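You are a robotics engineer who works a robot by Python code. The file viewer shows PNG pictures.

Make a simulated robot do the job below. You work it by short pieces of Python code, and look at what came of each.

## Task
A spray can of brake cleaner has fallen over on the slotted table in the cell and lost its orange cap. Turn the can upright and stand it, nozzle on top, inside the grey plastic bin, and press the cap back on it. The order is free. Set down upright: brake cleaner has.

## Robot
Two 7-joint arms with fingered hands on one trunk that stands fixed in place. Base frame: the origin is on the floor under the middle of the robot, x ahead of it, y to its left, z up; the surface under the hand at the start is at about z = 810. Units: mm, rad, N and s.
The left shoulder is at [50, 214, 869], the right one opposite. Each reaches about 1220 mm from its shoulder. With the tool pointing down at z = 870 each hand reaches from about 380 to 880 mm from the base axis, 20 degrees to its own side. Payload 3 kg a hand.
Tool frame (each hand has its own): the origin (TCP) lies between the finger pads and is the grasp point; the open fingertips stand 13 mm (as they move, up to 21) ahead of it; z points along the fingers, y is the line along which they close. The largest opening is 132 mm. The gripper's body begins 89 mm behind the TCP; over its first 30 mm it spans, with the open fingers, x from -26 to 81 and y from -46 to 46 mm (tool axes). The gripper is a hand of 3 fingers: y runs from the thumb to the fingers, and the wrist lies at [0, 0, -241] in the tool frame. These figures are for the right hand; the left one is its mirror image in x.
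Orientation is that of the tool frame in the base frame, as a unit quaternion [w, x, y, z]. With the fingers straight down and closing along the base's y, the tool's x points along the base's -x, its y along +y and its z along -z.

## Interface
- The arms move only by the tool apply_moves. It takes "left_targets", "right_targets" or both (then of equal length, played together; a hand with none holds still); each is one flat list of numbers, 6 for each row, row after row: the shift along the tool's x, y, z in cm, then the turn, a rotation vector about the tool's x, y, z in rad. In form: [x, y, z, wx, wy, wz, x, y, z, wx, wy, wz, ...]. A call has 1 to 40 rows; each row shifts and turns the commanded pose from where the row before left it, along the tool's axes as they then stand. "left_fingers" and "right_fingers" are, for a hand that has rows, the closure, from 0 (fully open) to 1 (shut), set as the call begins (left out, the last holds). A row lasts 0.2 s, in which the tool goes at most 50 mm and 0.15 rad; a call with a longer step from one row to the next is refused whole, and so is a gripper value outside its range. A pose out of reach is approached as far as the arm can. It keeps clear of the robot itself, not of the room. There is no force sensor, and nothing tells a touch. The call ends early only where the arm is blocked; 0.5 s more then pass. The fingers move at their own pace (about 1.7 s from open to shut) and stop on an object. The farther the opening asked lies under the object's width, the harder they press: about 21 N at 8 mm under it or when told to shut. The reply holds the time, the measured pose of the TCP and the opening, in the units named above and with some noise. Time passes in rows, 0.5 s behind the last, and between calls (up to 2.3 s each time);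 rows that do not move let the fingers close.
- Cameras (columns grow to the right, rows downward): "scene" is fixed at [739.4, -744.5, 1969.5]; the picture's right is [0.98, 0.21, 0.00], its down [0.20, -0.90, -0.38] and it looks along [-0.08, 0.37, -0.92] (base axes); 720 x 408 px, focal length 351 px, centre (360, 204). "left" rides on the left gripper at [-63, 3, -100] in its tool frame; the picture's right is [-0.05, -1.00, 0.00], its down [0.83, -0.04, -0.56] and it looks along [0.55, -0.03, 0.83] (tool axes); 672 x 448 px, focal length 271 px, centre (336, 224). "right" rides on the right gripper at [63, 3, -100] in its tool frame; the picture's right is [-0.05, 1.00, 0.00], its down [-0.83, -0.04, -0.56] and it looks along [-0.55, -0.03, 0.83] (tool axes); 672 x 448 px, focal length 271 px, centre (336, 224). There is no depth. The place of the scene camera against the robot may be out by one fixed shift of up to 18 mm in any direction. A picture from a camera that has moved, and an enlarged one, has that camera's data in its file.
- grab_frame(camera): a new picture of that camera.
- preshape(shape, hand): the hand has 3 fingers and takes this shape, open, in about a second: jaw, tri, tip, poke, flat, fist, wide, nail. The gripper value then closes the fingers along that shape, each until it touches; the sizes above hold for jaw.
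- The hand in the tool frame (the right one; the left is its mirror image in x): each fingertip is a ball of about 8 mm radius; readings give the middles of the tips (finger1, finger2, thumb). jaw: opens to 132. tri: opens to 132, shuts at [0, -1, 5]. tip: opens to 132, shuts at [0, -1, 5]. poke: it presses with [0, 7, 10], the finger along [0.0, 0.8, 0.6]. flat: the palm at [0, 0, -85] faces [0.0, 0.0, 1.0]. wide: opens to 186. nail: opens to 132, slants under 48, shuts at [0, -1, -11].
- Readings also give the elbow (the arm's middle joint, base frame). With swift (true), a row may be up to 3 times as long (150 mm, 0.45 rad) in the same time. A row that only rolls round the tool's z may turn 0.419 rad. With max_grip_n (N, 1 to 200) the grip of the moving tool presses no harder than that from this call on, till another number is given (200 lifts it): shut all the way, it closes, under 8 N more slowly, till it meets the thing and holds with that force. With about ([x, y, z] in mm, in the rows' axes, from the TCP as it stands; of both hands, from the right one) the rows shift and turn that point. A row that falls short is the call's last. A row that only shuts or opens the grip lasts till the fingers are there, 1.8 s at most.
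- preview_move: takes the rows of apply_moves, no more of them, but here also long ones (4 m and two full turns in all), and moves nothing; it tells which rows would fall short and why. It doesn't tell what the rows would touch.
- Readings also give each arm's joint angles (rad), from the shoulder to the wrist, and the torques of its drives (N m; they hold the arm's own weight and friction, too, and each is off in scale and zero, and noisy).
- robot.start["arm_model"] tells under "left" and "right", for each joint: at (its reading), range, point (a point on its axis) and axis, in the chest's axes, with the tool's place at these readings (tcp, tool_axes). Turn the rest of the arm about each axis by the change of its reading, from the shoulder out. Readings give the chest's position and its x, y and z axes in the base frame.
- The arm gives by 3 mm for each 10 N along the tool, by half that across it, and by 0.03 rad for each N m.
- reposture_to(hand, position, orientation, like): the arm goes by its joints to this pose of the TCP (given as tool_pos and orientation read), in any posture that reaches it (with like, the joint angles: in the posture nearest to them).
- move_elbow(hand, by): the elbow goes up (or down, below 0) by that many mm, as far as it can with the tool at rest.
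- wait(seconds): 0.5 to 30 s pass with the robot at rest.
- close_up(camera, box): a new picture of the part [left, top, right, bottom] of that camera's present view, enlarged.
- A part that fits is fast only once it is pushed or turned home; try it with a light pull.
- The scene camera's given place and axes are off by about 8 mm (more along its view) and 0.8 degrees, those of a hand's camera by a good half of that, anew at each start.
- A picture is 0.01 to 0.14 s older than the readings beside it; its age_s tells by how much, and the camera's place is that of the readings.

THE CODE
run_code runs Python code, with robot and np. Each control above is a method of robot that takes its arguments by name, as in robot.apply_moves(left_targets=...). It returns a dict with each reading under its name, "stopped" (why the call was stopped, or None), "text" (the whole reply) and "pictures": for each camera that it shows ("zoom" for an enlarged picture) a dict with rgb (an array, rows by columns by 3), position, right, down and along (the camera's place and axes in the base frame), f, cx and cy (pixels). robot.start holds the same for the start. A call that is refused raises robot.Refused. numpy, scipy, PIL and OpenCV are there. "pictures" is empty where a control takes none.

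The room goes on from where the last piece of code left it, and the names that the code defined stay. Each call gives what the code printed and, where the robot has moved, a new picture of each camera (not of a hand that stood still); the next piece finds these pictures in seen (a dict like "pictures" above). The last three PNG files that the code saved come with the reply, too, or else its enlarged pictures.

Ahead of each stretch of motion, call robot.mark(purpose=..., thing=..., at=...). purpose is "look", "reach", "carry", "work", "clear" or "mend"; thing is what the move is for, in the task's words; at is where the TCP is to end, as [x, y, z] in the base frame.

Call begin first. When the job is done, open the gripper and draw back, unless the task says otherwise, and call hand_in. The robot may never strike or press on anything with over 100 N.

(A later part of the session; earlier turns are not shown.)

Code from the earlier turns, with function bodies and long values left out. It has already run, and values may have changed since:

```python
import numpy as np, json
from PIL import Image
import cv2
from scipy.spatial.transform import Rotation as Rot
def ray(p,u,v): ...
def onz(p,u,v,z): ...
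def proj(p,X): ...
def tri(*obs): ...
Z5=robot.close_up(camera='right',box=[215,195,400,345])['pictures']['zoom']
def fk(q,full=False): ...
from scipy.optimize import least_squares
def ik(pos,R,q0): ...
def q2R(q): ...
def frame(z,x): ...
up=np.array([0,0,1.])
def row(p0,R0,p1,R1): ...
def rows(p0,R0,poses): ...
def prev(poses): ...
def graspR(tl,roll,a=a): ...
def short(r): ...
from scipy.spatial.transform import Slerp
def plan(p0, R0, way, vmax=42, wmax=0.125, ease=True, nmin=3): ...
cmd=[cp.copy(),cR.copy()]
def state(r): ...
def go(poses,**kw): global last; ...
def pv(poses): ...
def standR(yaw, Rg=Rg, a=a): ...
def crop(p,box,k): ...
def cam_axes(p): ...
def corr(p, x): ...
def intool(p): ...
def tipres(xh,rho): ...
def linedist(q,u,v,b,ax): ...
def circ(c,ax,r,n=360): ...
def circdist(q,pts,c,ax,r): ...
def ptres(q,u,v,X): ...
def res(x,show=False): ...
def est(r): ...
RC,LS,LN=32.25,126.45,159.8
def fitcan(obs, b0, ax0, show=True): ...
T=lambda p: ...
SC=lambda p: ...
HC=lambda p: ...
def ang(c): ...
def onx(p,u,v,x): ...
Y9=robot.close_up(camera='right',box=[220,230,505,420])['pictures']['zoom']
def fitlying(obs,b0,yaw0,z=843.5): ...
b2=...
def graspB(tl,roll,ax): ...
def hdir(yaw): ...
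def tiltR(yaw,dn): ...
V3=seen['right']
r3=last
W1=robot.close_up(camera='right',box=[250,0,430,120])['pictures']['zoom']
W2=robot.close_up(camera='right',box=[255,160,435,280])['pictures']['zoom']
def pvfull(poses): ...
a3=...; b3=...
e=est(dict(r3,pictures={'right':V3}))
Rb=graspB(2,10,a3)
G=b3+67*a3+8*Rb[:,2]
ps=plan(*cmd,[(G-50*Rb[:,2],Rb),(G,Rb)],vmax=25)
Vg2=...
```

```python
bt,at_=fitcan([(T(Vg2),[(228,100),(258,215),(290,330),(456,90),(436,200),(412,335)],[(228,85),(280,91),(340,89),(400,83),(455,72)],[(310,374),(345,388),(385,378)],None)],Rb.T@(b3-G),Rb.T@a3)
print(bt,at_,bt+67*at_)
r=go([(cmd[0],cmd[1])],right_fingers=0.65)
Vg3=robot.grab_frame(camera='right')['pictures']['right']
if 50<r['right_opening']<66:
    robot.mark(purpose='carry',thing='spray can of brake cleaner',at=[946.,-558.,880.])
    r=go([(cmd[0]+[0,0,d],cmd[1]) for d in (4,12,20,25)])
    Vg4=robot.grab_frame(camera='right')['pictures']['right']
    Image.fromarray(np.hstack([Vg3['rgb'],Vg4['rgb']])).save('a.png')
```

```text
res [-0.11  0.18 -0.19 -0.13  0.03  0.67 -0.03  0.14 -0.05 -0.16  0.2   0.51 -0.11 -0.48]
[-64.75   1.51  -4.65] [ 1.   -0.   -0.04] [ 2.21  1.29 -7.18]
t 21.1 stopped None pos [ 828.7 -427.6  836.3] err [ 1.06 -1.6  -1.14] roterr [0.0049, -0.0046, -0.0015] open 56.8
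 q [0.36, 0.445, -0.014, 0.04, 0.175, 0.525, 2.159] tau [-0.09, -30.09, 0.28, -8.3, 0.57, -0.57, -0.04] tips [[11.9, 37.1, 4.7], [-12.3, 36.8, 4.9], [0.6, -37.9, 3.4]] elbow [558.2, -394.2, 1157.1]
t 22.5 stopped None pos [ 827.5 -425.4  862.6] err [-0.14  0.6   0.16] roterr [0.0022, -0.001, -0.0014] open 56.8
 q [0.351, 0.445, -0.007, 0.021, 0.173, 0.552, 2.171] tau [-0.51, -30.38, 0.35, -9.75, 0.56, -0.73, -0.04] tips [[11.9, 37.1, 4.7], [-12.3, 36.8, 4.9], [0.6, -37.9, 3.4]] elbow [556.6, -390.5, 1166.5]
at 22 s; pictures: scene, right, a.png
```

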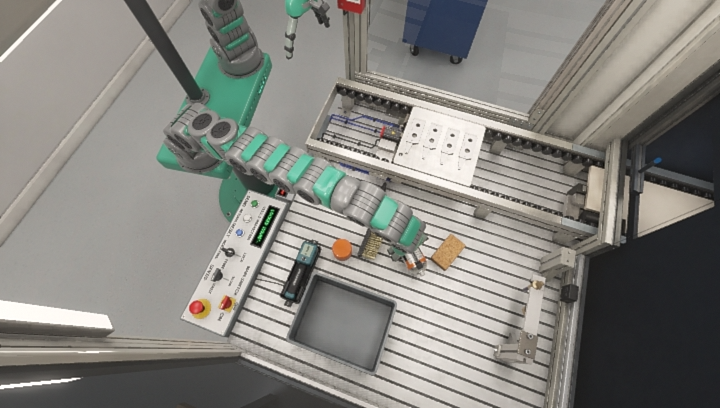

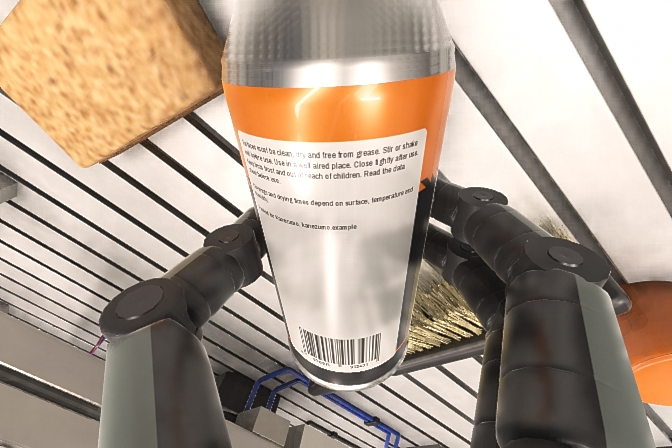

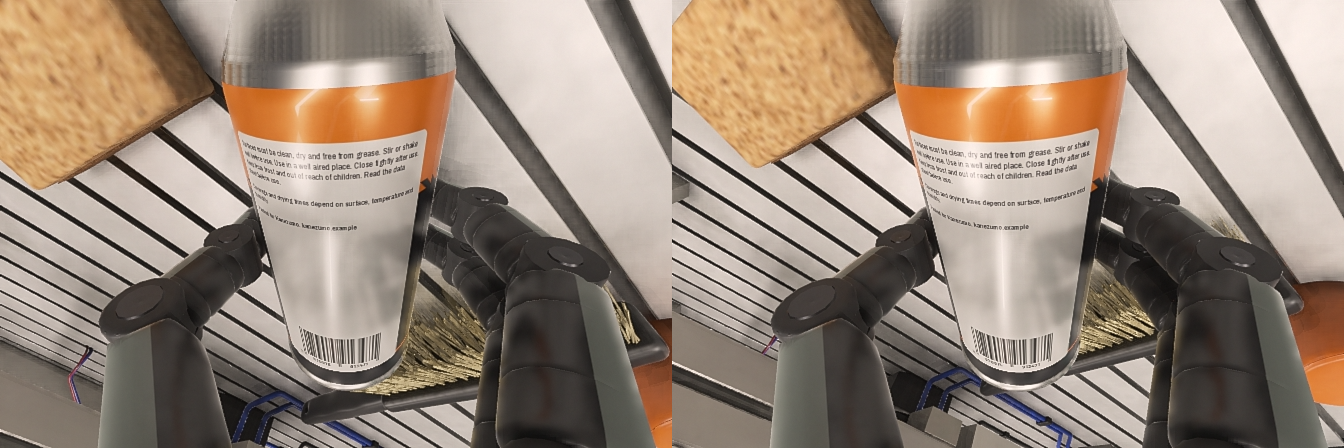

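```python
def edges(p,vs,ul,ur,w=7):
    # refine left/right silhouette columns by the gradient near first guesses
    im=cv2.GaussianBlur(p['rgb'].astype(np.float32),(0,0),0.8);out=[]
    for v,u in list(zip(vs,ul))+list(zip(vs,ur)):
        gline=np.abs(np.diff(im[v,u-w:u+w+1],axis=0)).sum(1);i=np.argmax(gline);out.append((u-w+i+1.0,v+.5))
    return out
W3=robot.close_up(camera='right',box=[190,40,490,240])['pictures']['zoom']
W4=robot.close_up(camera='right',box=[220,240,475,410])['pictures']['zoom']
SP=np.array([946,-558,0.])
def rad(d,z,az=-21): return np.array([50,-214,0])+d*hdir(az)+[0,0,z]
way=[(cmd[0]+[0,-8,38],Slerp([0,1],Rot.from_matrix([cmd[1],tiltR(-21,80)]))(0.3).as_matrix()),(rad(850,930),tiltR(-21,62)),(rad(910,935),tiltR(-21,32)),(rad(960,905),tiltR(-21,2.2))]
ps=plan(*cmd,way,vmax=25,wmax=0.09)
print(len(ps),pv(ps))
pl,Rl=ps[-1]
for roll in (1.2,1.8,-1.2,-1.8,-2.8):
    rr=rows(cmd[0],cmd[1],ps)+[0,0,0,0,0,roll]
    print(roll,robot.preview_move(right_targets=rr)['text'].split('\n')[0][:200])
```

```text
23 every row is in reach
1.2 every row is in reach
1.8 every row is in reach
-1.2 every row is in reach
-1.8 every row is in reach
-2.8 every row is in reach
at 22 s; pictures: scene, 119_zoom.png, 120_zoom.png
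```

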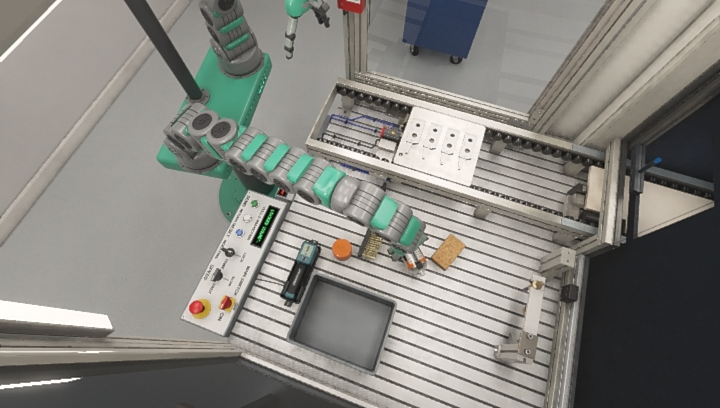

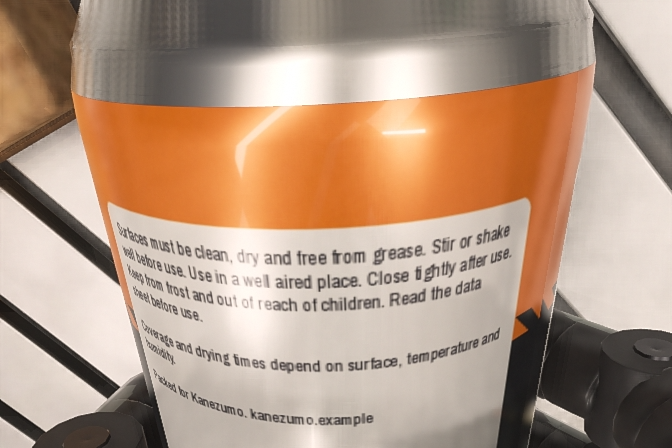

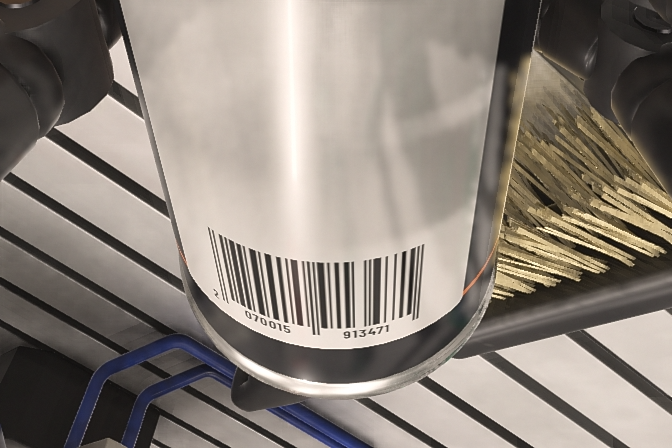

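```python
bt,at_=fitcan([(T(W3),[(77,120),(105,235),(137,368),(589,100),(570,205),(553,300)],[(76,95),(150,105),(250,107),(350,103),(450,94),(540,78),(590,64)],None,None),
 (T(W4),[(122,10),(146,120),(176,245),(541,10),(520,130),(497,250)],None,[(195,320),(240,368),(335,399),(410,387),(460,350),(485,315)],None)],bt,at_)
print(bt,at_.round(4).tolist(),bt+67*at_)
def uprightR(yaw,al):
    h=hdir(yaw);zl=np.array([0,0,1.])-al*al[2];zl/=np.linalg.norm(zl)
    return np.array([up,h,np.cross(up,h)]).T@np.array([al,zl,np.cross(al,zl)])
Ru=uprightR(-21,at_);print(Ru, (Ru@bt))
for az,dist in ((-21,960),(-21,945),(-22,950)):
  way=[(cmd[0]+[0,-8,38],Slerp([0,1],Rot.from_matrix([cmd[1],tiltR(az,80)]))(0.3).as_matrix()),(rad(850,930,az),tiltR(az,62)),(rad(905,935,az),tiltR(az,32)),(rad(dist,905,az),uprightR(az,at_))]
  ps=plan(*cmd,way,vmax=25,wmax=0.09)
  for dn in (42,48):
    rest=[(rad(dist,877,az),uprightR(az,at_)),(rad(dist,895,az),tiltR(az,dn/2)),(rad(dist,908,az),tiltR(az,dn)),(rad(dist-40,1010,az),tiltR(az,dn)),([760,-610,1040],tiltR(-29,dn)),([625,-645,1030],tiltR(-37,dn)),([625,-645,910],tiltR(-37,dn)),([560,-590,1030],tiltR(-37,dn)),([618,-465,950],tiltR(-24,90)),([618,-465,835],tiltR(-24,90)),([618,-465,1030],tiltR(-24,90)),([622,-642,1030],tiltR(-37,90)),([622,-642,960],tiltR(-37,90))]
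    print(az,dist,dn,len(ps),pv(ps+rest)[:300])
  for roll in (2.4,3.2,-3.6,-4.4):
    rr=rows(cmd[0],cmd[1],ps)+[0,0,0,0,0,roll]
    print('  ',roll,robot.preview_move(right_targets=rr)['text'].split('\n')[0][:200])
```

```text
res [-0.01  0.23  0.64  0.07 -0.01 -0.08 -0.15 -0.07  0.15  0.22  0.18 -0.26 -0.18 -0.97 -0.39  0.    0.09  0.07 -0.3   0.8  -0.05 -0.5   0.16  0.01
  0.4 ]
[-65.13   0.22  -6.41] [0.9999, 0.0005, -0.0144] [ 1.86  0.25 -7.37]
[[ 0.01 -0.36  0.93]
 [-0.   -0.93 -0.36]
 [ 1.    0.   -0.01]] [ -6.94   2.4  -65.03]
-21 960 42 23 every row is in reach
-21 960 48 23 every row is in reach
   2.4 right hand would fall short: row 24 (row 24: joint 3, 7 at its end (1 is at the shoulder); short by 1.0 mm and 0.436 rad; another posture of the arm reaches the last pose)
   3.2 right hand would fall short: row 24 (row 24: joint 3, 7 at its end (1 is at the shoulder); short by 3.0 mm and 1.187 rad; another posture of the arm reaches the last pose)
   -3.6 every row is in reach
   -4.4 every row is in reach
-21 945 42 23 every row is in reach
-21 945 48 23 every row is in reach
   2.4 right hand would fall short: row 24 (row 24: joint 3, 7 at its end (1 is at the shoulder); short by 2.0 mm and 0.646 rad; another posture of the arm reaches the last pose)
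   3.2 right hand would fall short: row 24 (row 24: joint 3, 7 at its end (1 is at the shoulder); short by 2.0 mm and 1.449 rad; another posture of the arm reaches the last pose)
   -3.6 every row is in reach
   -4.4 every row is in reach
-22 950 42 23 every row is in reach
-22 950 48 23 every row is in reach
   2.4 right hand would fall short: row 24 (row 24: joint 3, 7 at its end (1 is at the shoulder); short by 2.0 mm and 0.593 rad; another posture of the arm reaches the last pose)
   3.2 right hand would fall short: row 24 (row 24: joint 3, 7 at its end (1 is at the shoulder); short by 2.0 mm and 1.396 rad; another posture of the arm reaches the last pose)
   -3.6 every row is in reach
   -4.4 every row is in reach
at 22 s; pictures: scene
```

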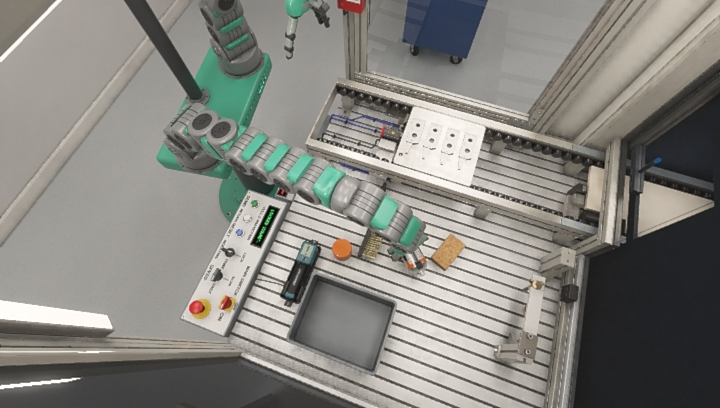

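```python
az,dist=-21.5,965
way=[(cmd[0]+[0,-8,38],Slerp([0,1],Rot.from_matrix([cmd[1],tiltR(az,80)]))(0.3).as_matrix()),(rad(850,930,az),tiltR(az,62)),(rad(910,935,az),tiltR(az,32)),(rad(dist,905,az),uprightR(az,at_))]
ps=plan(*cmd,way,vmax=25,wmax=0.085)
rest=[(rad(dist,877,az),uprightR(az,at_)),(rad(dist,895,az),tiltR(az,21)),(rad(dist,908,az),tiltR(az,42)),(rad(dist-40,1010,az),tiltR(az,42))]
t_=pv(ps+rest);print(len(ps),t_)
if 'every row' in t_:
    robot.mark(purpose='carry',thing='spray can of brake cleaner',at=[float(v) for v in rad(dist,877,az)])
    r=go(ps)
```

```text
24 every row is in reach
t 27.7 stopped None pos [ 947.6 -568.   904.6] err [-0.25 -0.33 -0.4 ] roterr [-0.0013, -0.0027, 0.004] open 55.9
 q [0.124, 0.408, 0.225, 0.307, -0.225, -0.297, 1.562] tau [-0.54, -29.69, -2.03, -11.75, 0.05, -3.53, -0.05] tips [[12.2, 36.2, 4.8], [-12.1, 35.8, 4.1], [0.6, -37.9, 3.4]] elbow [515.0, -403.2, 1085.1]
at 28 s; pictures: scene, right
```

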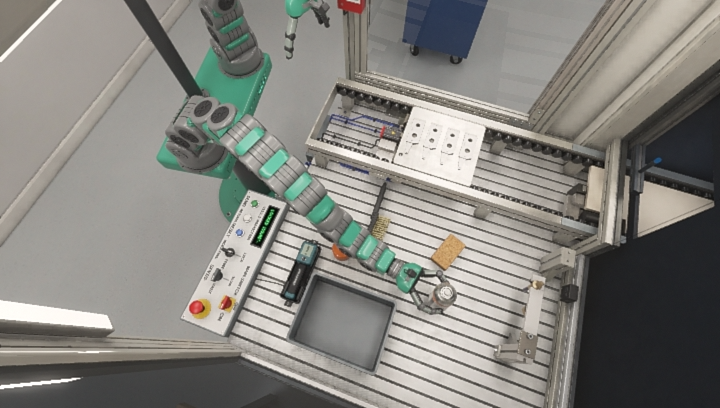

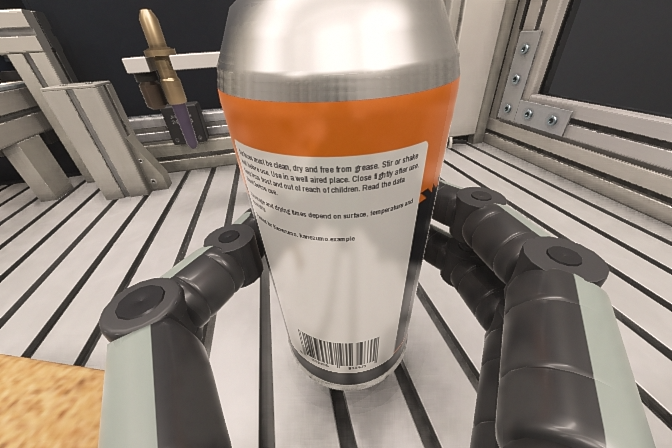

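```python
V4=seen['right'];r4=last
W5=robot.close_up(camera='right',box=[190,40,490,240])['pictures']['zoom']
W6=robot.close_up(camera='right',box=[220,240,475,410])['pictures']['zoom']
W7=robot.close_up(camera='scene',box=[320,215,480,325])['pictures']['zoom']
```

```text
at 28 s; pictures: 150_zoom.png, 151_zoom.png, 152_zoom.png
```

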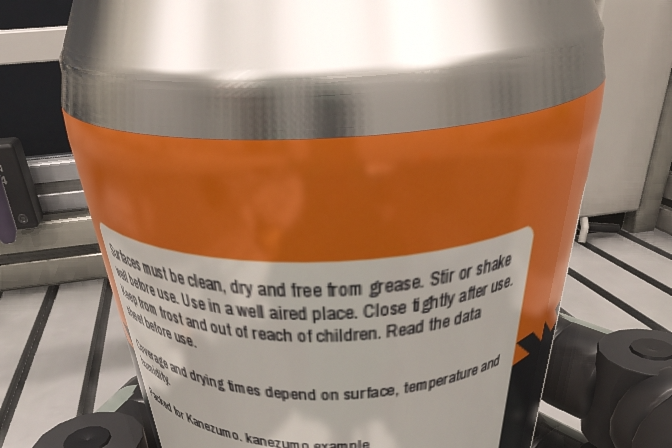

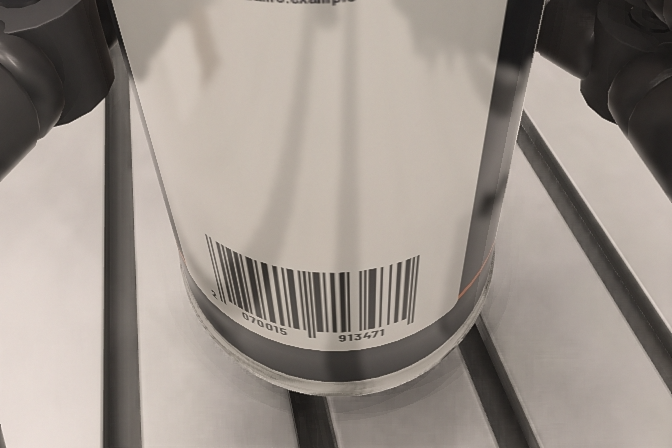

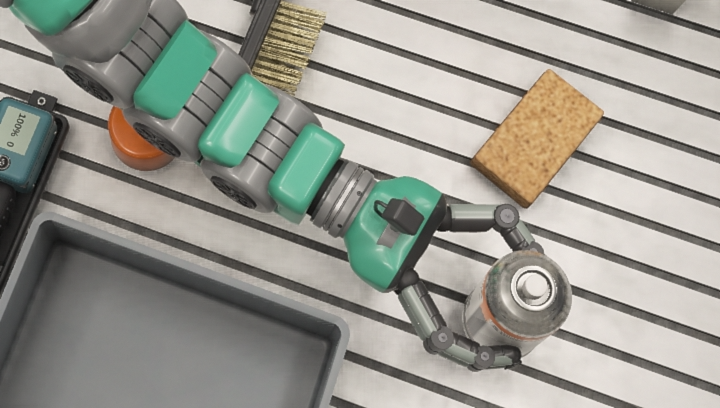

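```python
bt,at_=fitcan([(T(W5),[(66,130),(92,225),(134,375),(600,115),(578,215),(557,310)],[(64,113),(140,134),(250,140),(350,136),(450,126),(540,107),(600,87)],None,None),
 (T(W6),[(118,10),(146,120),(178,245),(542,10),(520,130),(495,250)],None,[(197,320),(240,366),(335,396),(410,384),(455,350),(483,312)],None)],bt,at_)
print(bt,at_.round(4).tolist(),bt+67*at_)
e=est(dict(r4,pictures={'right':V4}));print(e[0],Rot.from_matrix(e[1]@cmd[1].T).as_rotvec().round(4).tolist())
print('can axis world',(e[1]@at_).round(4).tolist(),'base',e[0]+e[1]@bt,'nozzle px',proj(SC(W7),e[0]+e[1]@(bt+LN*at_)))
for (u,v),z in zip([(233,190),(156,138),(87,80)],(912,930,965)): print(e[1].T@(onz(SC(W7),u,v,z)-e[0]))
```

```text
res [ 0.2   0.33  0.47  0.27  0.05 -0.22  0.05 -0.    0.12  0.04  0.03 -0.32  0.2  -1.03 -0.7  -0.22 -0.27 -0.05 -0.26  0.91  0.16 -0.63  0.2  -0.06
  0.48]
[-65.87   0.1   -5.15] [0.9986, 0.0018, -0.0526] [ 1.04  0.21 -8.68]
[ 947.5  -567.68  904.62] [-0.0021, -0.0032, 0.0034]
can axis world [-0.0393, 0.0148, 0.9991] base [ 941.98 -565.72  838.81] nozzle px [535.72 284.81]
[   4.76   43.37 -241.31]
[  21.99   44.76 -314.17]
[  56.29   42.04 -380.1 ]
at 28 s; pictures: none, as the robot has not moved
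```

```python
cmd[0],cmd[1]=(cmd[0]+e[0])/2,Rot.from_matrix([cmd[1],e[1]]).mean().as_matrix()
Ru=uprightR(az,at_);B1=np.array([942,-566,811.0]);P1=B1-Ru@bt
ps=[(cmd[0]+(P1-cmd[0])*f,Slerp([0,1],Rot.from_matrix([cmd[1],Ru]))(min(1,f*1.5)).as_matrix()) for f in (0.12,0.35,0.6,0.78,0.9,0.96,1)]
print(P1,pv(ps))
for dn in (48,51,54,57):
    R2=tiltR(az,dn);P2=B1+[0,0,109.5]+4*hdir(az)-4.5*R2[:,2]
    print(dn,pv(ps+[((P1+P2)/2,tiltR(az,dn/2)),(P2,R2),(P2+[0,0,25],R2),(P2+[0,0,90]-40*hdir(az),R2)])[:250])
if 'every row' in pv(ps): r=go(ps)
```

```text
[ 950.09 -568.96  876.5 ] every row is in reach
48 every row is in reach
51 every row is in reach
54 every row is in reach
57 right hand would fall short: row 10, 11 (row 10: the arm can't take that pose from this posture; short by 26.0 mm and 0.035 rad; another posture of the arm reaches the last pose)
t 30.0 stopped None pos [ 952.  -569.7  877.4] err [ 1.91 -0.74  0.9 ] roterr [0.0032, -0.0003, -0.0005] open 55.9
 q [0.12, 0.422, 0.222, 0.297, -0.215, -0.283, 1.576] tau [-0.15, -29.38, -2.25, -10.69, 0.06, -3.45, 0.04] tips [[12.2, 36.2, 4.8], [-12.1, 35.8, 4.1], [0.6, -37.9, 3.4]] elbow [524.1, -399.7, 1071.0]
at 30 s; pictures: scene, right
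```

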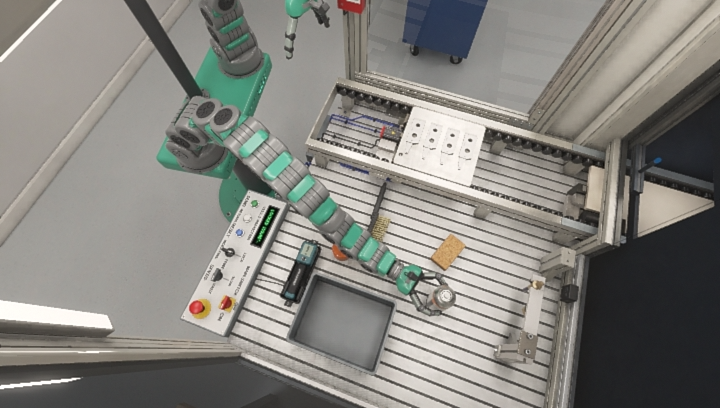

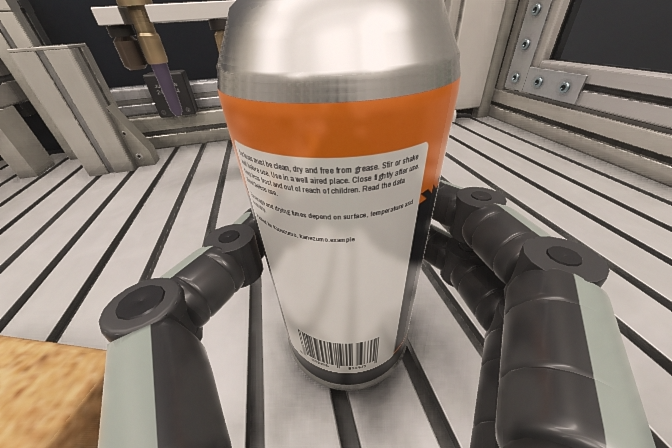

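```python
V5=seen['right']
r=go([(cmd[0]+[0,0,-1.5],cmd[1]),(cmd[0]+[0,0,-3],cmd[1])])
V6=robot.grab_frame(camera='right')['pictures']['right']
def shift(A,B,box):
    l,t,r_,b=box;g=lambda p:cv2.cvtColor(p['rgb'],cv2.COLOR_RGB2GRAY).astype(np.float32)[t:b,l:r_]
    w=np.eye(2,3,dtype=np.float32);cc,w=cv2.findTransformECC(g(A),g(B),w,cv2.MOTION_TRANSLATION);return w[:,2],round(cc,3)
print(shift(V5,V6,(250,140,420,250)),shift(V5,V6,(295,320,390,375)),shift(V5,V6,(500,0,600,110)),shift(V5,V6,(0,330,95,420)))
```

```text
t 30.6 stopped None pos [ 951.5 -570.4  874.6] err [ 1.41 -1.44  1.1 ] roterr [0.0031, -0.0003, -0.0033] open 55.9
 q [0.12, 0.424, 0.222, 0.295, -0.215, -0.283, 1.58] tau [-0.23, -24.26, -1.29, -6.79, 0.14, -1.74, 0.06] tips [[12.2, 36.2, 4.8], [-12.1, 35.8, 4.1], [0.6, -37.9, 3.4]] elbow [521.2, -399.7, 1064.8]
(array([-0.97, -3.89], dtype=float32), 0.972) (array([0.19, 0.77], dtype=float32), 0.988) (array([ 1.06, -2.24], dtype=float32), 0.991) (array([-3.97, -2.48], dtype=float32), 0.987)
at 31 s; pictures: scene
```

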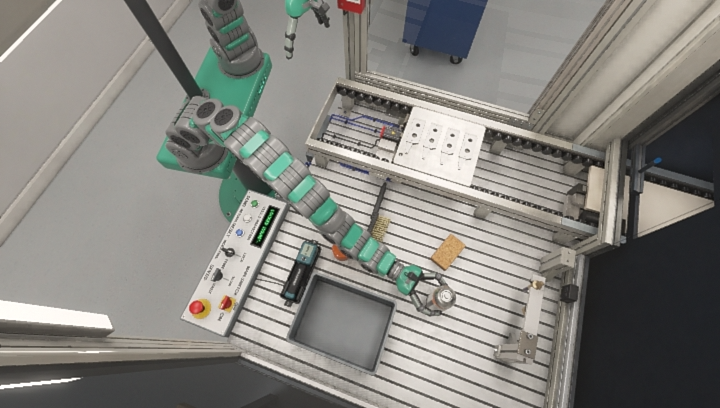

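```python
print(V6['position'],np.array(last['right_tool_pos'])+q2R(last['right_orientation'])@bt)
B1=np.array([942.5,-566.3,810.5])   # in the commanded frame
R2=tiltR(az,51);P2=B1+[0,0,109]+4*hdir(az)-4.5*R2[:,2]
ps=plan(*cmd,[(P2,R2)],wmax=0.11)
t_=pv(ps+[(P2+[0,0,25],R2),(P2+[0,0,90]-40*hdir(az),R2)]);print(P2,len(ps),t_)
if 'every row' in t_:
    robot.mark(purpose='reach',thing='spray can of brake cleaner',at=[float(v) for v in P2])
    r=go([(cmd[0],cmd[1])],right_fingers=0.29)
    r=go(ps)
    V7=robot.grab_frame(camera='right')['pictures']['right'];r7=r
```

```text
[ 859.4 -535.4  943. ] [ 943.44 -567.21  809.1 ]
[ 943.59 -566.73  923.  ] 11 every row is in reach
t 32.6 stopped None pos [ 951.1 -570.4  874.1] err [ 1.01 -1.44  0.6 ] roterr [0.0048, 0.0009, -0.005] open 89.9
 q [0.12, 0.426, 0.222, 0.295, -0.213, -0.283, 1.58] tau [-0.12, -21.71, -1.77, -4.58, 0.0, -0.84, 0.01] tips [[11.9, 54.3, 5.0], [-11.9, 53.9, 4.7], [0.1, -56.0, 4.2]] elbow [521.2, -399.7, 1064.8]
t 35.3 stopped None pos [ 944.3 -567.3  924.5] err [ 0.71 -0.57  1.5 ] roterr [-0.0003, -0.0046, -0.0003] open 89.9
 q [0.333, 0.429, 0.03, 0.065, -0.003, 0.304, 1.555] tau [-0.57, -22.18, -0.09, -5.98, -0.04, -0.5, 0.06] tips [[11.9, 54.3, 5.0], [-11.9, 53.9, 4.7], [0.1, -56.0, 4.2]] elbow [543.9, -404.8, 1168.5]
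at 35 s; pictures: scene, right
```

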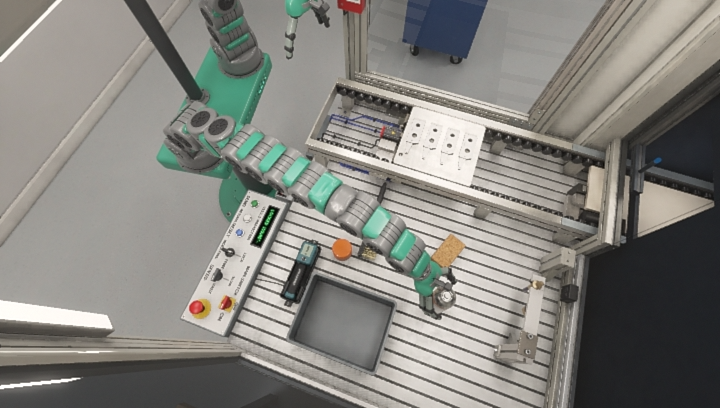

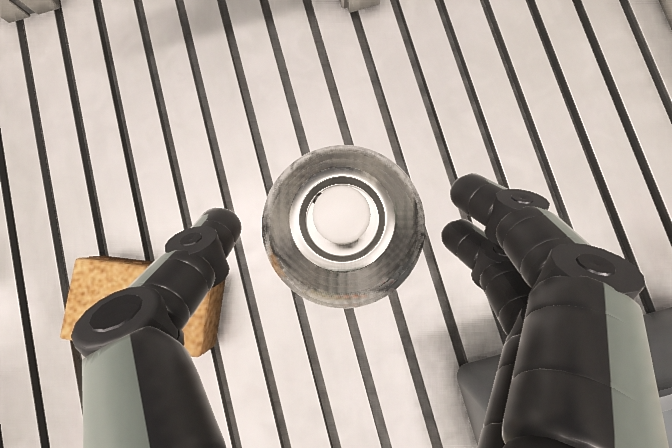

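```python
W8=robot.close_up(camera='right',box=[209,137,479,317])['pictures']['zoom']
def radial_edge(p,c,r0,r1,n=72,sign=1,ch=None):
    im=p['rgb'].astype(np.float32);im=im.mean(2) if ch is None else ch(im)
    im=cv2.GaussianBlur(im,(0,0),1.0);out=[]
    from scipy.ndimage import map_coordinates
    rr=np.arange(r0,r1,0.25)
    for t in np.linspace(0,2*np.pi,n,endpoint=False):
        u=c[0]+rr*np.cos(t);v=c[1]+rr*np.sin(t)
        g_=sign*np.gradient(map_coordinates(im,[v-.5,u-.5],order=1));i=np.argmax(g_)
        out.append((u[i],v[i]))
    return out
def fitcirc(q,pts,c0,ax,r=None,z=None):
    f=lambda x:np.array(circdist(q,pts,np.array([x[0],x[1],x[2] if z is None else z]),ax,r if r else x[2]))
    s=least_squares(f,[c0[0],c0[1],c0[2] if z is None else 32.],loss='soft_l1',f_scale=0.2);return s.x,np.median(np.abs(s.fun))
pts=radial_edge(W8,(335,223),185,215)
e=est(dict(r7,pictures={'right':V7}))
upt=e[1].T@up
c,err=fitcirc(T(W8),pts,e[1].T@(B1+[0,0,132]-e[0]),upt,r=RC);print(c,err,'world',e[0]+e[1]@c)
for t_ in ([12,38,4.8],[-12,38,4.8],[0,-40,4]):
    d=e[1]@(np.array(t_)-c);print('past axis',d@hdir(az),'side',d@hdir(az+90),'below band top',d[2])
im=W8['rgb'].copy()
for u,v in pts: cv2.circle(im,(int(u),int(v)),2,(255,0,0),-1)
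Image.fromarray(im).save('a.png')
```

```text
[  8.07  -0.09 -10.17] 0.10347986657955356 world [ 943.47 -566.66  936.79]
past axis 12.480229962830956 side -38.086087325681646 below band top -9.161773728959377
past axis -6.105273450845591 side -38.04903262414642 below band top -24.346558541702407
past axis 2.749884596039236 side 39.93193702409192 below band top -16.028232466991167
at 35 s; pictures: a.png
```

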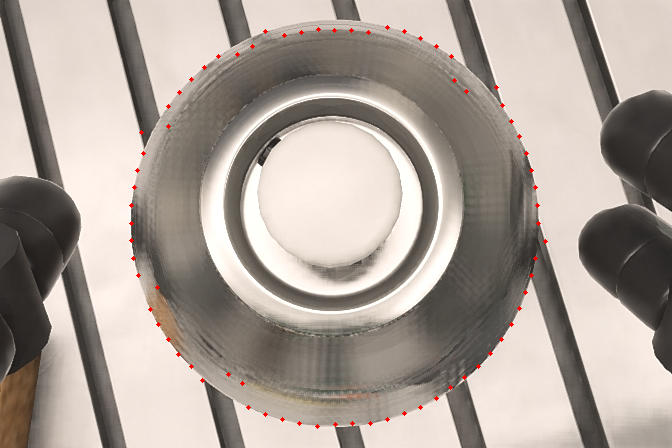

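```python
r=go([(cmd[0]+[0,0,-3],cmd[1]),(cmd[0]+[0,0,-3],cmd[1]),(cmd[0]+[0,0,-3],cmd[1])],right_fingers=0.65)
if r['right_opening']>62:
    r=go([(cmd[0],cmd[1])])
V8=robot.grab_frame(camera='right')['pictures']['right'];r8=r
if 50<r['right_opening']<64:
    robot.mark(purpose='carry',thing='spray can of brake cleaner',at=[622.,-645.,922.])
    r=go([(cmd[0]+[0,0,d],cmd[1]) for d in (3,9,15,18)])
    V9=robot.grab_frame(camera='right')['pictures']['right'];r9=r
    Image.fromarray(np.hstack([V8['rgb'],V9['rgb']])).save('a.png')
```

```text
t 36.4 stopped None pos [ 945.2 -566.2  920.8] err [1.61 0.53 0.8 ] roterr [-0.0003, -0.0046, -0.0003] open 61.1
 q [0.333, 0.429, 0.03, 0.066, -0.005, 0.3, 1.555] tau [-0.69, -23.41, -0.4, -5.56, 0.07, -0.51, 0.03] tips [[12.0, 35.3, 6.1], [-11.6, 38.0, 6.3], [0.2, -41.1, 4.4]] elbow [543.9, -405.8, 1167.5]
t 37.6 stopped None pos [ 944.5 -567.4  937.1] err [ 0.91 -0.67 -0.9 ] roterr [-0.0003, -0.0046, -0.0003] open 58.1
 q [0.33, 0.431, 0.031, 0.051, -0.005, 0.319, 1.553] tau [-0.34, -30.89, -0.25, -11.77, 0.07, -2.4, 0.0] tips [[11.7, 35.3, 4.9], [-11.8, 36.5, 5.4], [-0.3, -38.9, 3.9]] elbow [544.3, -404.5, 1173.6]
at 38 s; pictures: scene, right, a.png
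```

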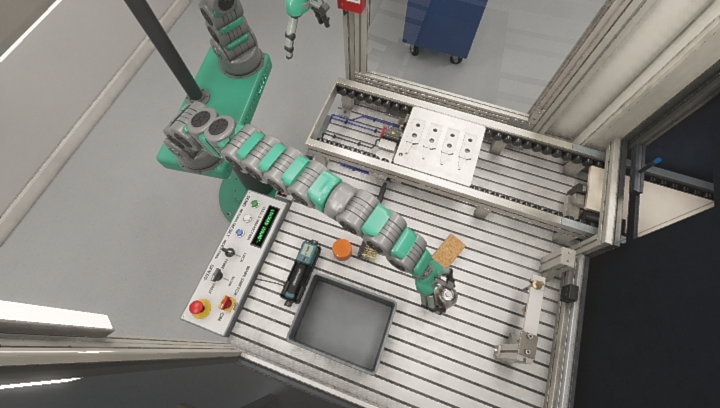

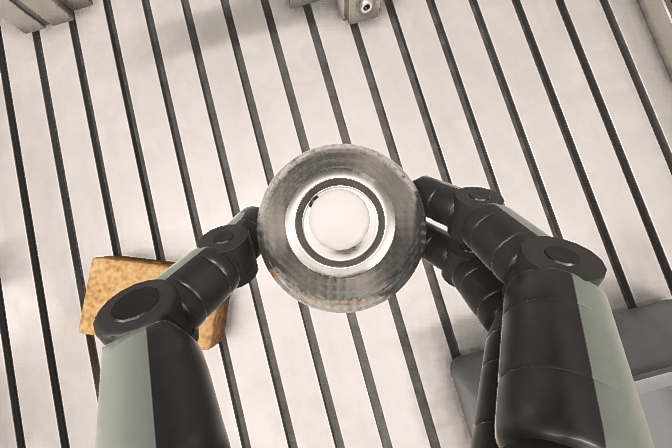

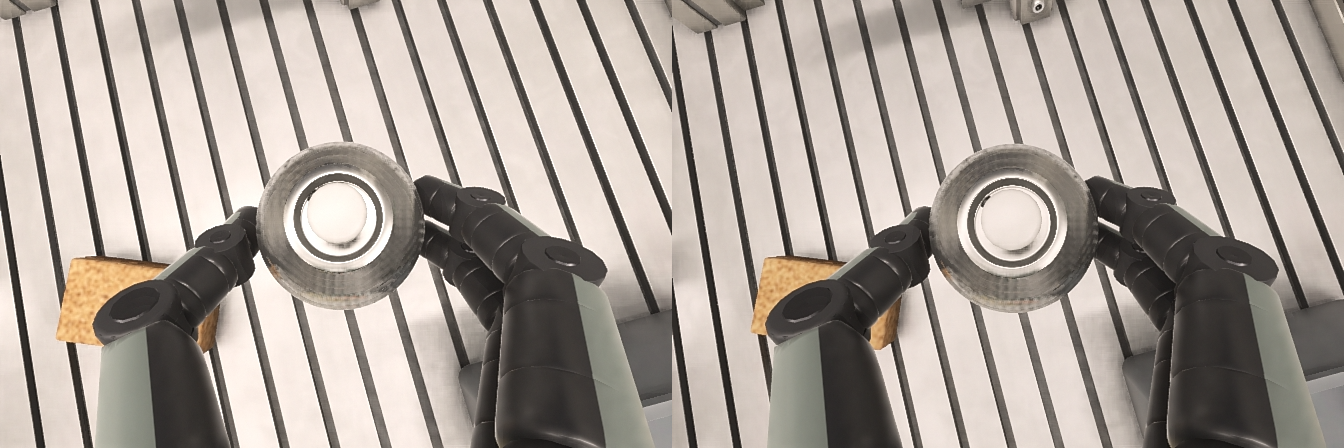

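```python
def azim(p): return np.degrees(np.arctan2(p[1]+214,p[0]-50))
def wp(p,dn=51): return (np.array(p,float),tiltR(azim(p),dn))
way=[wp([925,-562,1000]),wp([875,-565,1040]),wp([760,-610,1044]),wp([660,-642,1038]),wp([627,-649,1005]),wp([626,-649,948])]
ps=plan(*cmd,way,vmax=28,wmax=0.08)
t_=pv(ps+[wp([626,-649,922])]);print(len(ps),t_)
print(np.array([p for p,R in ps]).round(0))
if 'every row' in t_:
    r=go(ps)
    V10=robot.grab_frame(camera='right')['pictures']['right'];r10=r
```

```text
20 every row is in reach
[[ 943. -566.  945.]
 [ 941. -564.  960.]
 [ 933. -562.  984.]
 [ 920. -562. 1007.]
 [ 902. -563. 1027.]
 [ 879. -565. 1039.]
 [ 853. -570. 1042.]
 [ 828. -579. 1043.]
 [ 804. -591. 1043.]
 [ 780. -602. 1044.]
 [ 756. -612. 1044.]
 [ 730. -620. 1044.]
 [ 705. -629. 1042.]
 [ 680. -637. 1040.]
 [ 655. -643. 1036.]
 [ 634. -648. 1020.]
 [ 627. -649.  996.]
 [ 626. -649.  971.]
 [ 626. -649.  955.]
 [ 626. -649.  948.]]
t 41.9 stopped None pos [ 626.  -648.7  947.5] err [ 0.   0.3 -0.5] roterr [0.0018, -0.0002, -0.0048] open 57.6
 q [0.63, 0.169, 0.019, 0.442, -0.148, 0.063, 1.698] tau [-0.79, -22.95, -0.31, -10.37, 0.0, -2.4, 0.04] tips [[11.7, 35.3, 4.9], [-11.8, 36.5, 5.4], [-0.3, -38.9, 3.9]] elbow [335.8, -429.8, 1336.0]
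at 42 s; pictures: scene, right
```

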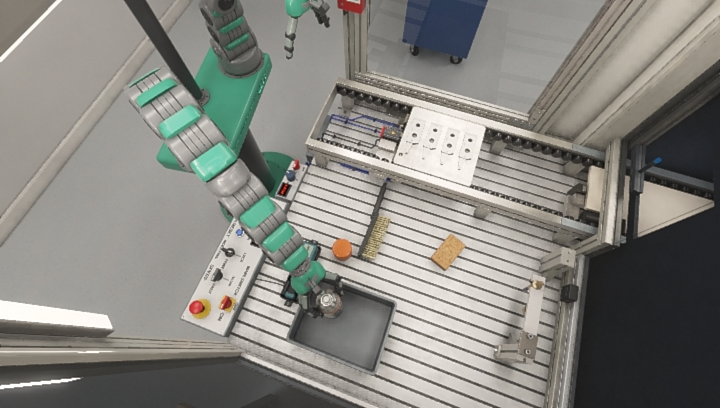

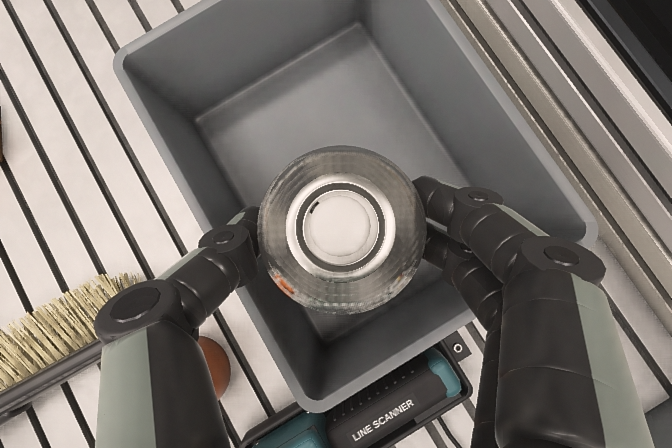

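```python
W9=robot.close_up(camera='right',box=[209,137,479,317])['pictures']['zoom']
W10=robot.close_up(camera='scene',box=[280,255,400,375])['pictures']['zoom']
def cantop(W,csh,cnz,rs,rn,ax0,c0):
    q=T(W)
    p1=radial_edge(W,csh,*rs)
    c1,e1=fitcirc(q,p1,c0,ax0,r=RC)
    p2=radial_edge(W,cnz,*rn,sign=-1)
    return p1,c1,e1,p2
# valve cup's dark ring (outer edge) as the upper circle
def ring(W,cn,r0,r1): return radial_edge(W,cn,r0,r1,sign=1)
pA=ring(W8,(332,204),98,116);pB=ring(W9,(329,224),100,120)
cA,eA=fitcirc(T(W8),pA,c+20*upt,upt,r=13.5)
sB=radial_edge(W9,(330,231),195,222)
cS,eS=fitcirc(T(W9),sB,c,upt,r=RC)
cB,eB=fitcirc(T(W9),pB,c+20*upt,upt,r=13.5)
print(c,cA,eA,(cA-c)/np.linalg.norm(cA-c),upt,np.linalg.norm(cA-c));print(cS,eS,cB,eB,(cB-cS)/np.linalg.norm(cB-cS),np.linalg.norm(cB-cS))
im=W9['rgb'].copy()
for u,v in sB+pB: cv2.circle(im,(int(u),int(v)),2,(255,0,0),-1)
im2=W8['rgb'].copy()
for u,v in pA: cv2.circle(im2,(int(u),int(v)),2,(255,0,0),-1)
Image.fromarray(np.hstack([im,im2])).save('a.png');Image.fromarray(W10['rgb']).save('b.png')
```

```text
[  8.07  -0.09 -10.17] [ 21.9   -0.03 -27.35] 0.020238254184391846 [ 0.63  0.   -0.78] [ 0.63 -0.   -0.77] 22.050168920037816
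[  8.72  -0.53 -11.72] 0.3757091932738475 [ 21.75  -0.59 -31.68] 0.02708352845130606 [ 0.55 -0.   -0.84] 23.82995009453271
at 42 s; pictures: a.png, b.png
```

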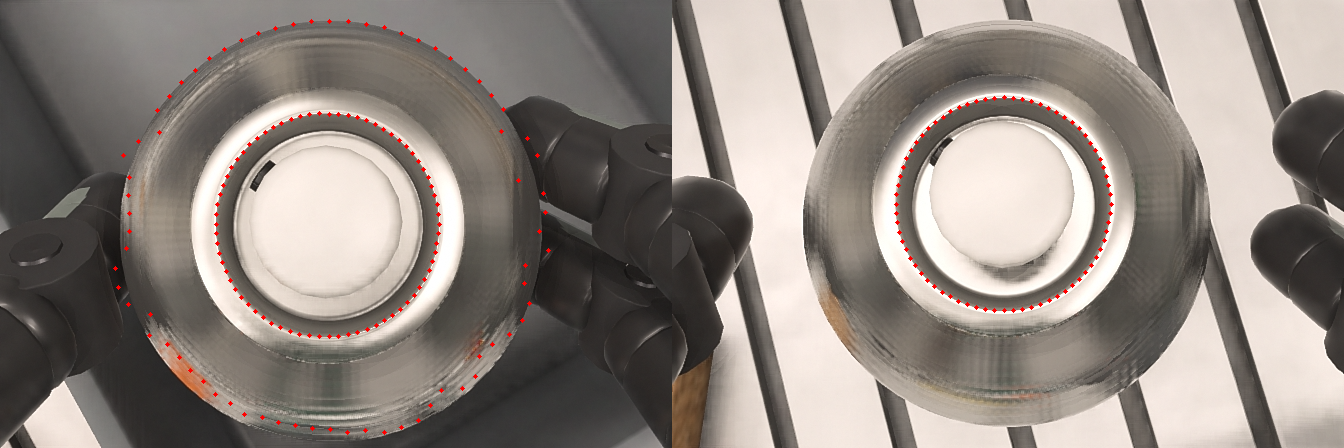

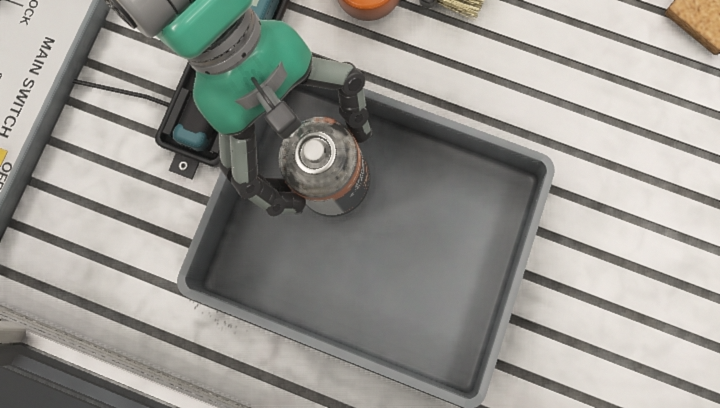

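```python
man=[(330,21),(400,33),(470,74),(515,128),(542,232),(522,320),(470,388),(330,440),(250,424),(180,378),(136,305),(121,232),(135,155),(175,89),(250,37)]
cS,eS=fitcirc(T(W9),man,c,upt,r=RC);ax=(cB-cS)/np.linalg.norm(cB-cS)
cS,eS=fitcirc(T(W9),man,c,ax,r=RC);cB,eB=fitcirc(T(W9),pB,cB,ax,r=13.5);ax=(cB-cS)/np.linalg.norm(cB-cS)
print(cS,eS,cB,np.linalg.norm(cB-cS),ax.round(4).tolist(),np.degrees(np.arccos(ax@upt)))
e=est(dict(r10,pictures={'right':V10}))
bt2=cS-LS*ax;print('base world',e[0]+e[1]@bt2,'axis',(e[1]@ax).round(3).tolist())
for h in (0,LS,LN):print(proj(SC(W10),e[0]+e[1]@(bt2+h*ax)))
print('rim',[tri((HC(V10),*p),(SC(W10),*q),(HC(Z5),*w)) for p,q,w in [((114,58),(553,163),(464,366)),((597,243),(178,287),(92,203))]])
print('floor',tri((HC(V10),197,117),(HC(Z5),424,290)),tri((HC(V10),361,22),(HC(Z5),266,328)))
```

```text
[  8.49  -0.62 -13.99] 0.08444669598441011 [ 21.53  -0.58 -31.66] 21.969667225432666 [0.5937, 0.002, -0.8047] 2.8365987442215457
base world [ 629.07 -649.08  837.14] axis [-0.036, 0.023, 0.999]
[334.21 178.03]
[317.56 156.01]
[312.48 149.29]
rim [(array([ 814.4, -604.7,  902.9]), [2.8, 1.3, 1.7]), (array([ 528.2, -762. ,  902.1]), [4.5, 2.7, 2.3])]
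floor (array([ 770.6, -617.3,  857.7]), [5.4, 5.4]) (array([ 772.1, -789.5,  827. ]), [1.4, 1.4])
at 42 s; pictures: none, as the robot has not moved
```

```python
Ru2=uprightR(azim([626,-649]),ax);B2=np.array([625,-647.5,812.0]);P3=B2-Ru2@bt2
P3[2]+=cmd[0][2]-e[0][2]
ps=[(cmd[0]+(P3-cmd[0])*f,Slerp([0,1],Rot.from_matrix([cmd[1],Ru2]))(min(1,f*1.5)).as_matrix()) for f in (0.12,0.35,0.6,0.78,0.9,0.96,1)]
t_=pv(ps);print(P3,t_)
if 'every row' in t_: r=go(ps)
```

```text
[ 625.78 -648.91  922.9 ] every row is in reach
t 43.4 stopped None pos [ 626.7 -648.1  924.5] err [0.92 0.81 1.6 ] roterr [0.0011, -0.0029, -0.0072] open 57.6
 q [0.627, 0.183, 0.021, 0.436, -0.143, 0.07, 1.691] tau [0.28, -15.71, -0.17, -2.68, 0.02, 0.53, 0.02] tips [[11.7, 35.3, 4.9], [-11.8, 36.5, 5.4], [-0.3, -38.9, 3.9]] elbow [344.1, -441.1, 1326.4]
at 43 s; pictures: scene, right
```

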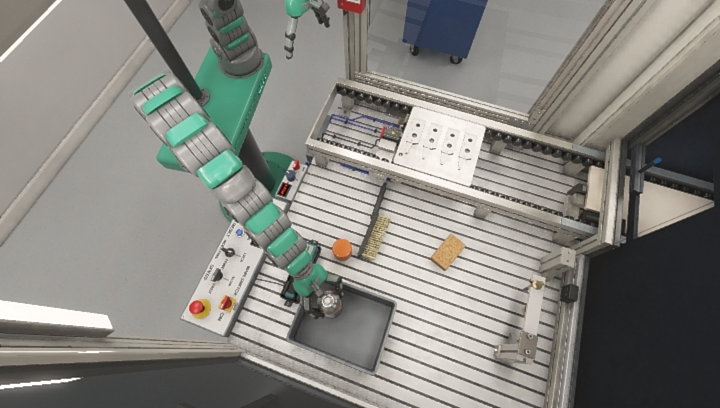

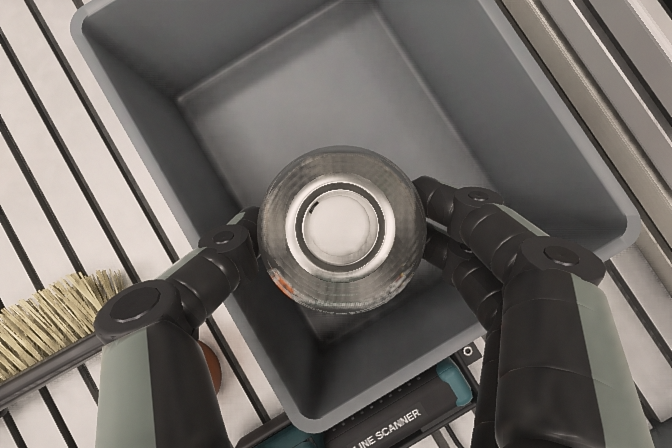

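```python
robot.mark(purpose='clear',thing='spray can of brake cleaner',at=[575.,-610.,1000.])
r=go([(cmd[0],cmd[1])],right_fingers=0.29)
V11=robot.grab_frame(camera='right')['pictures']['right'];r11=r
W11=robot.close_up(camera='right',box=[209,137,479,317])['pictures']['zoom']
Rc=tiltR(-30,90);CAP=np.array([618.5,-465,856.])
way=[(cmd[0]-55*cmd[1][:,2],cmd[1]),(np.array([570,-590,1005.]),tiltR(-35,62)),(np.array([595,-510,990.]),tiltR(-31,82)),(np.array([616,-464,925.]),Rc)]
ps=plan(*cmd,way,vmax=35,wmax=0.11)
# least gap between fingers/palm and the standing can along the way
hand=np.array([[12,54,5],[-12,54,5],[0,-56,4],[12,58,-21],[-12,58,-21],[0,-56,-20],[12,58,-52],[-12,58,-52],[0,-62,-52],[0,0,-85],[75,0,-95]])
def gap(p,R):
    X=p+hand@R.T;d=np.hypot(X[:,0]-625.5,X[:,1]+647.5)
    g1=np.hypot(np.maximum(d-32.3,0),np.maximum(X[:,2]-950,0));g2=np.hypot(np.maximum(d-15,0),np.maximum(X[:,2]-975,0))
    return round(min(g1.min(),g2.min())-9)
t_=pv(ps);print(len(ps),t_,[gap(*x_) for x_ in ps])
if 'every row' in t_ and min(gap(*x_) for x_ in ps)>=10 and r['right_opening']>85:
    robot.mark(purpose='reach',thing='orange cap',at=[618.,-465.,842.])
    r=go(ps)
    V12=robot.grab_frame(camera='right')['pictures']['right'];r12=r
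```

```text
t 45.0 stopped None pos [ 626.4 -647.9  922.7] err [ 0.62  1.01 -0.2 ] roterr [0.0023, -0.0013, -0.0092] open 91.4
 q [0.627, 0.185, 0.021, 0.436, -0.143, 0.07, 1.691] tau [-0.13, -16.93, -0.09, -3.99, -0.04, -0.54, 0.01] tips [[11.6, 54.8, 6.2], [-12.1, 54.1, 5.4], [0.1, -56.0, 4.1]] elbow [347.2, -439.4, 1324.1]
12 every row is in reach [13, 14, 26, 47, 60, 59, 60, 64, 72, 82, 86, 89]
t 47.9 stopped None pos [ 618.1 -463.   925.5] err [2.1 1.  0.5] roterr [0.0014, -0.0025, -0.0047] open 91.4
 q [0.403, 0.222, 0.009, 0.312, -0.014, 0.407, 1.689] tau [0.19, -17.35, 0.09, -4.02, -0.06, 0.29, -0.05] tips [[11.6, 54.8, 6.2], [-12.1, 54.1, 5.4], [0.1, -56.0, 4.1]] elbow [417.4, -373.7, 1336.2]
at 48 s; pictures: scene, right, 186_zoom.png
```

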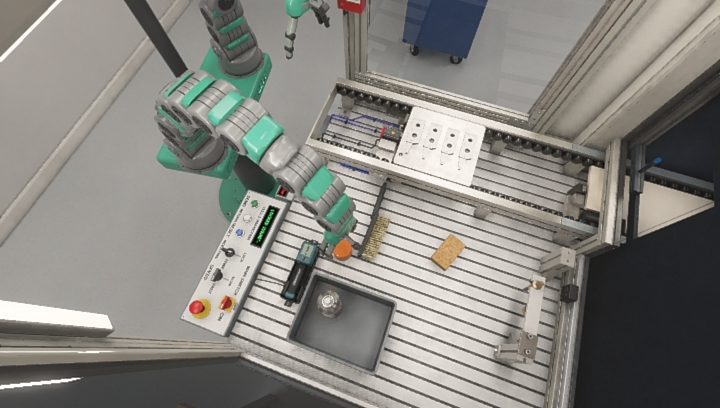

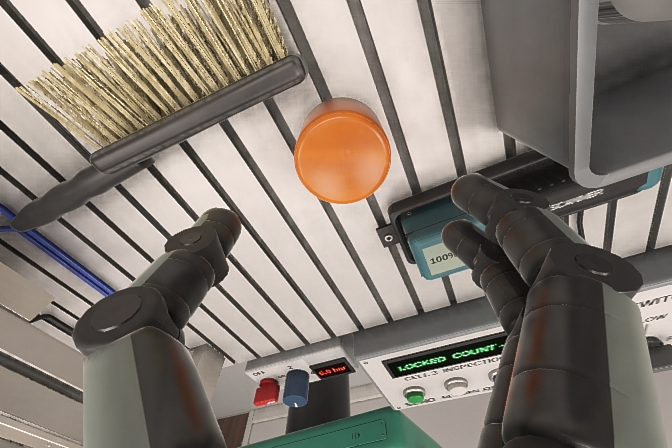

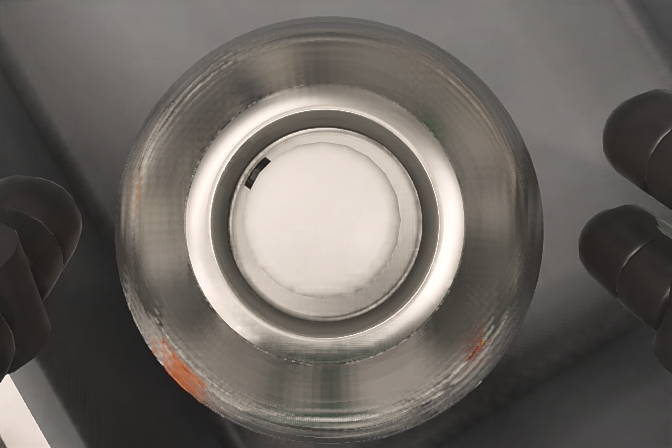

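```python
W12=robot.close_up(camera='right',box=[252,90,432,210])['pictures']['zoom']
W13=robot.close_up(camera='scene',box=[300,270,380,330])['pictures']['zoom']
pB=ring(W11,(325,222),104,124)
e11=est(dict(r11,pictures={'right':V11}));u11=e11[1].T@up
cB,eB=fitcirc(T(W11),pB,cB,u11,r=13.5)
cS,eS=fitcirc(T(W11),[(330,16),(430,41),(500,101),(543,232),(524,318),(470,392),(330,444),(180,383),(135,320),(115,235),(133,145),(180,77),(250,31)],cS,u11,r=RC)
print('ring',e11[0]+e11[1]@cB,eB,'shoulder',e11[0]+e11[1]@cS,eS, 'cmd frame',np.array(P3)+Ru2@cB)
```

```text
ring [ 625.02 -646.03  962.69] 0.026207309230482454 shoulder [ 625.19 -646.06  940.88] 0.03258542795694432 cmd frame [ 625.33 -647.36  962.97]
at 48 s; pictures: 191_zoom.png, 192_zoom.png
```

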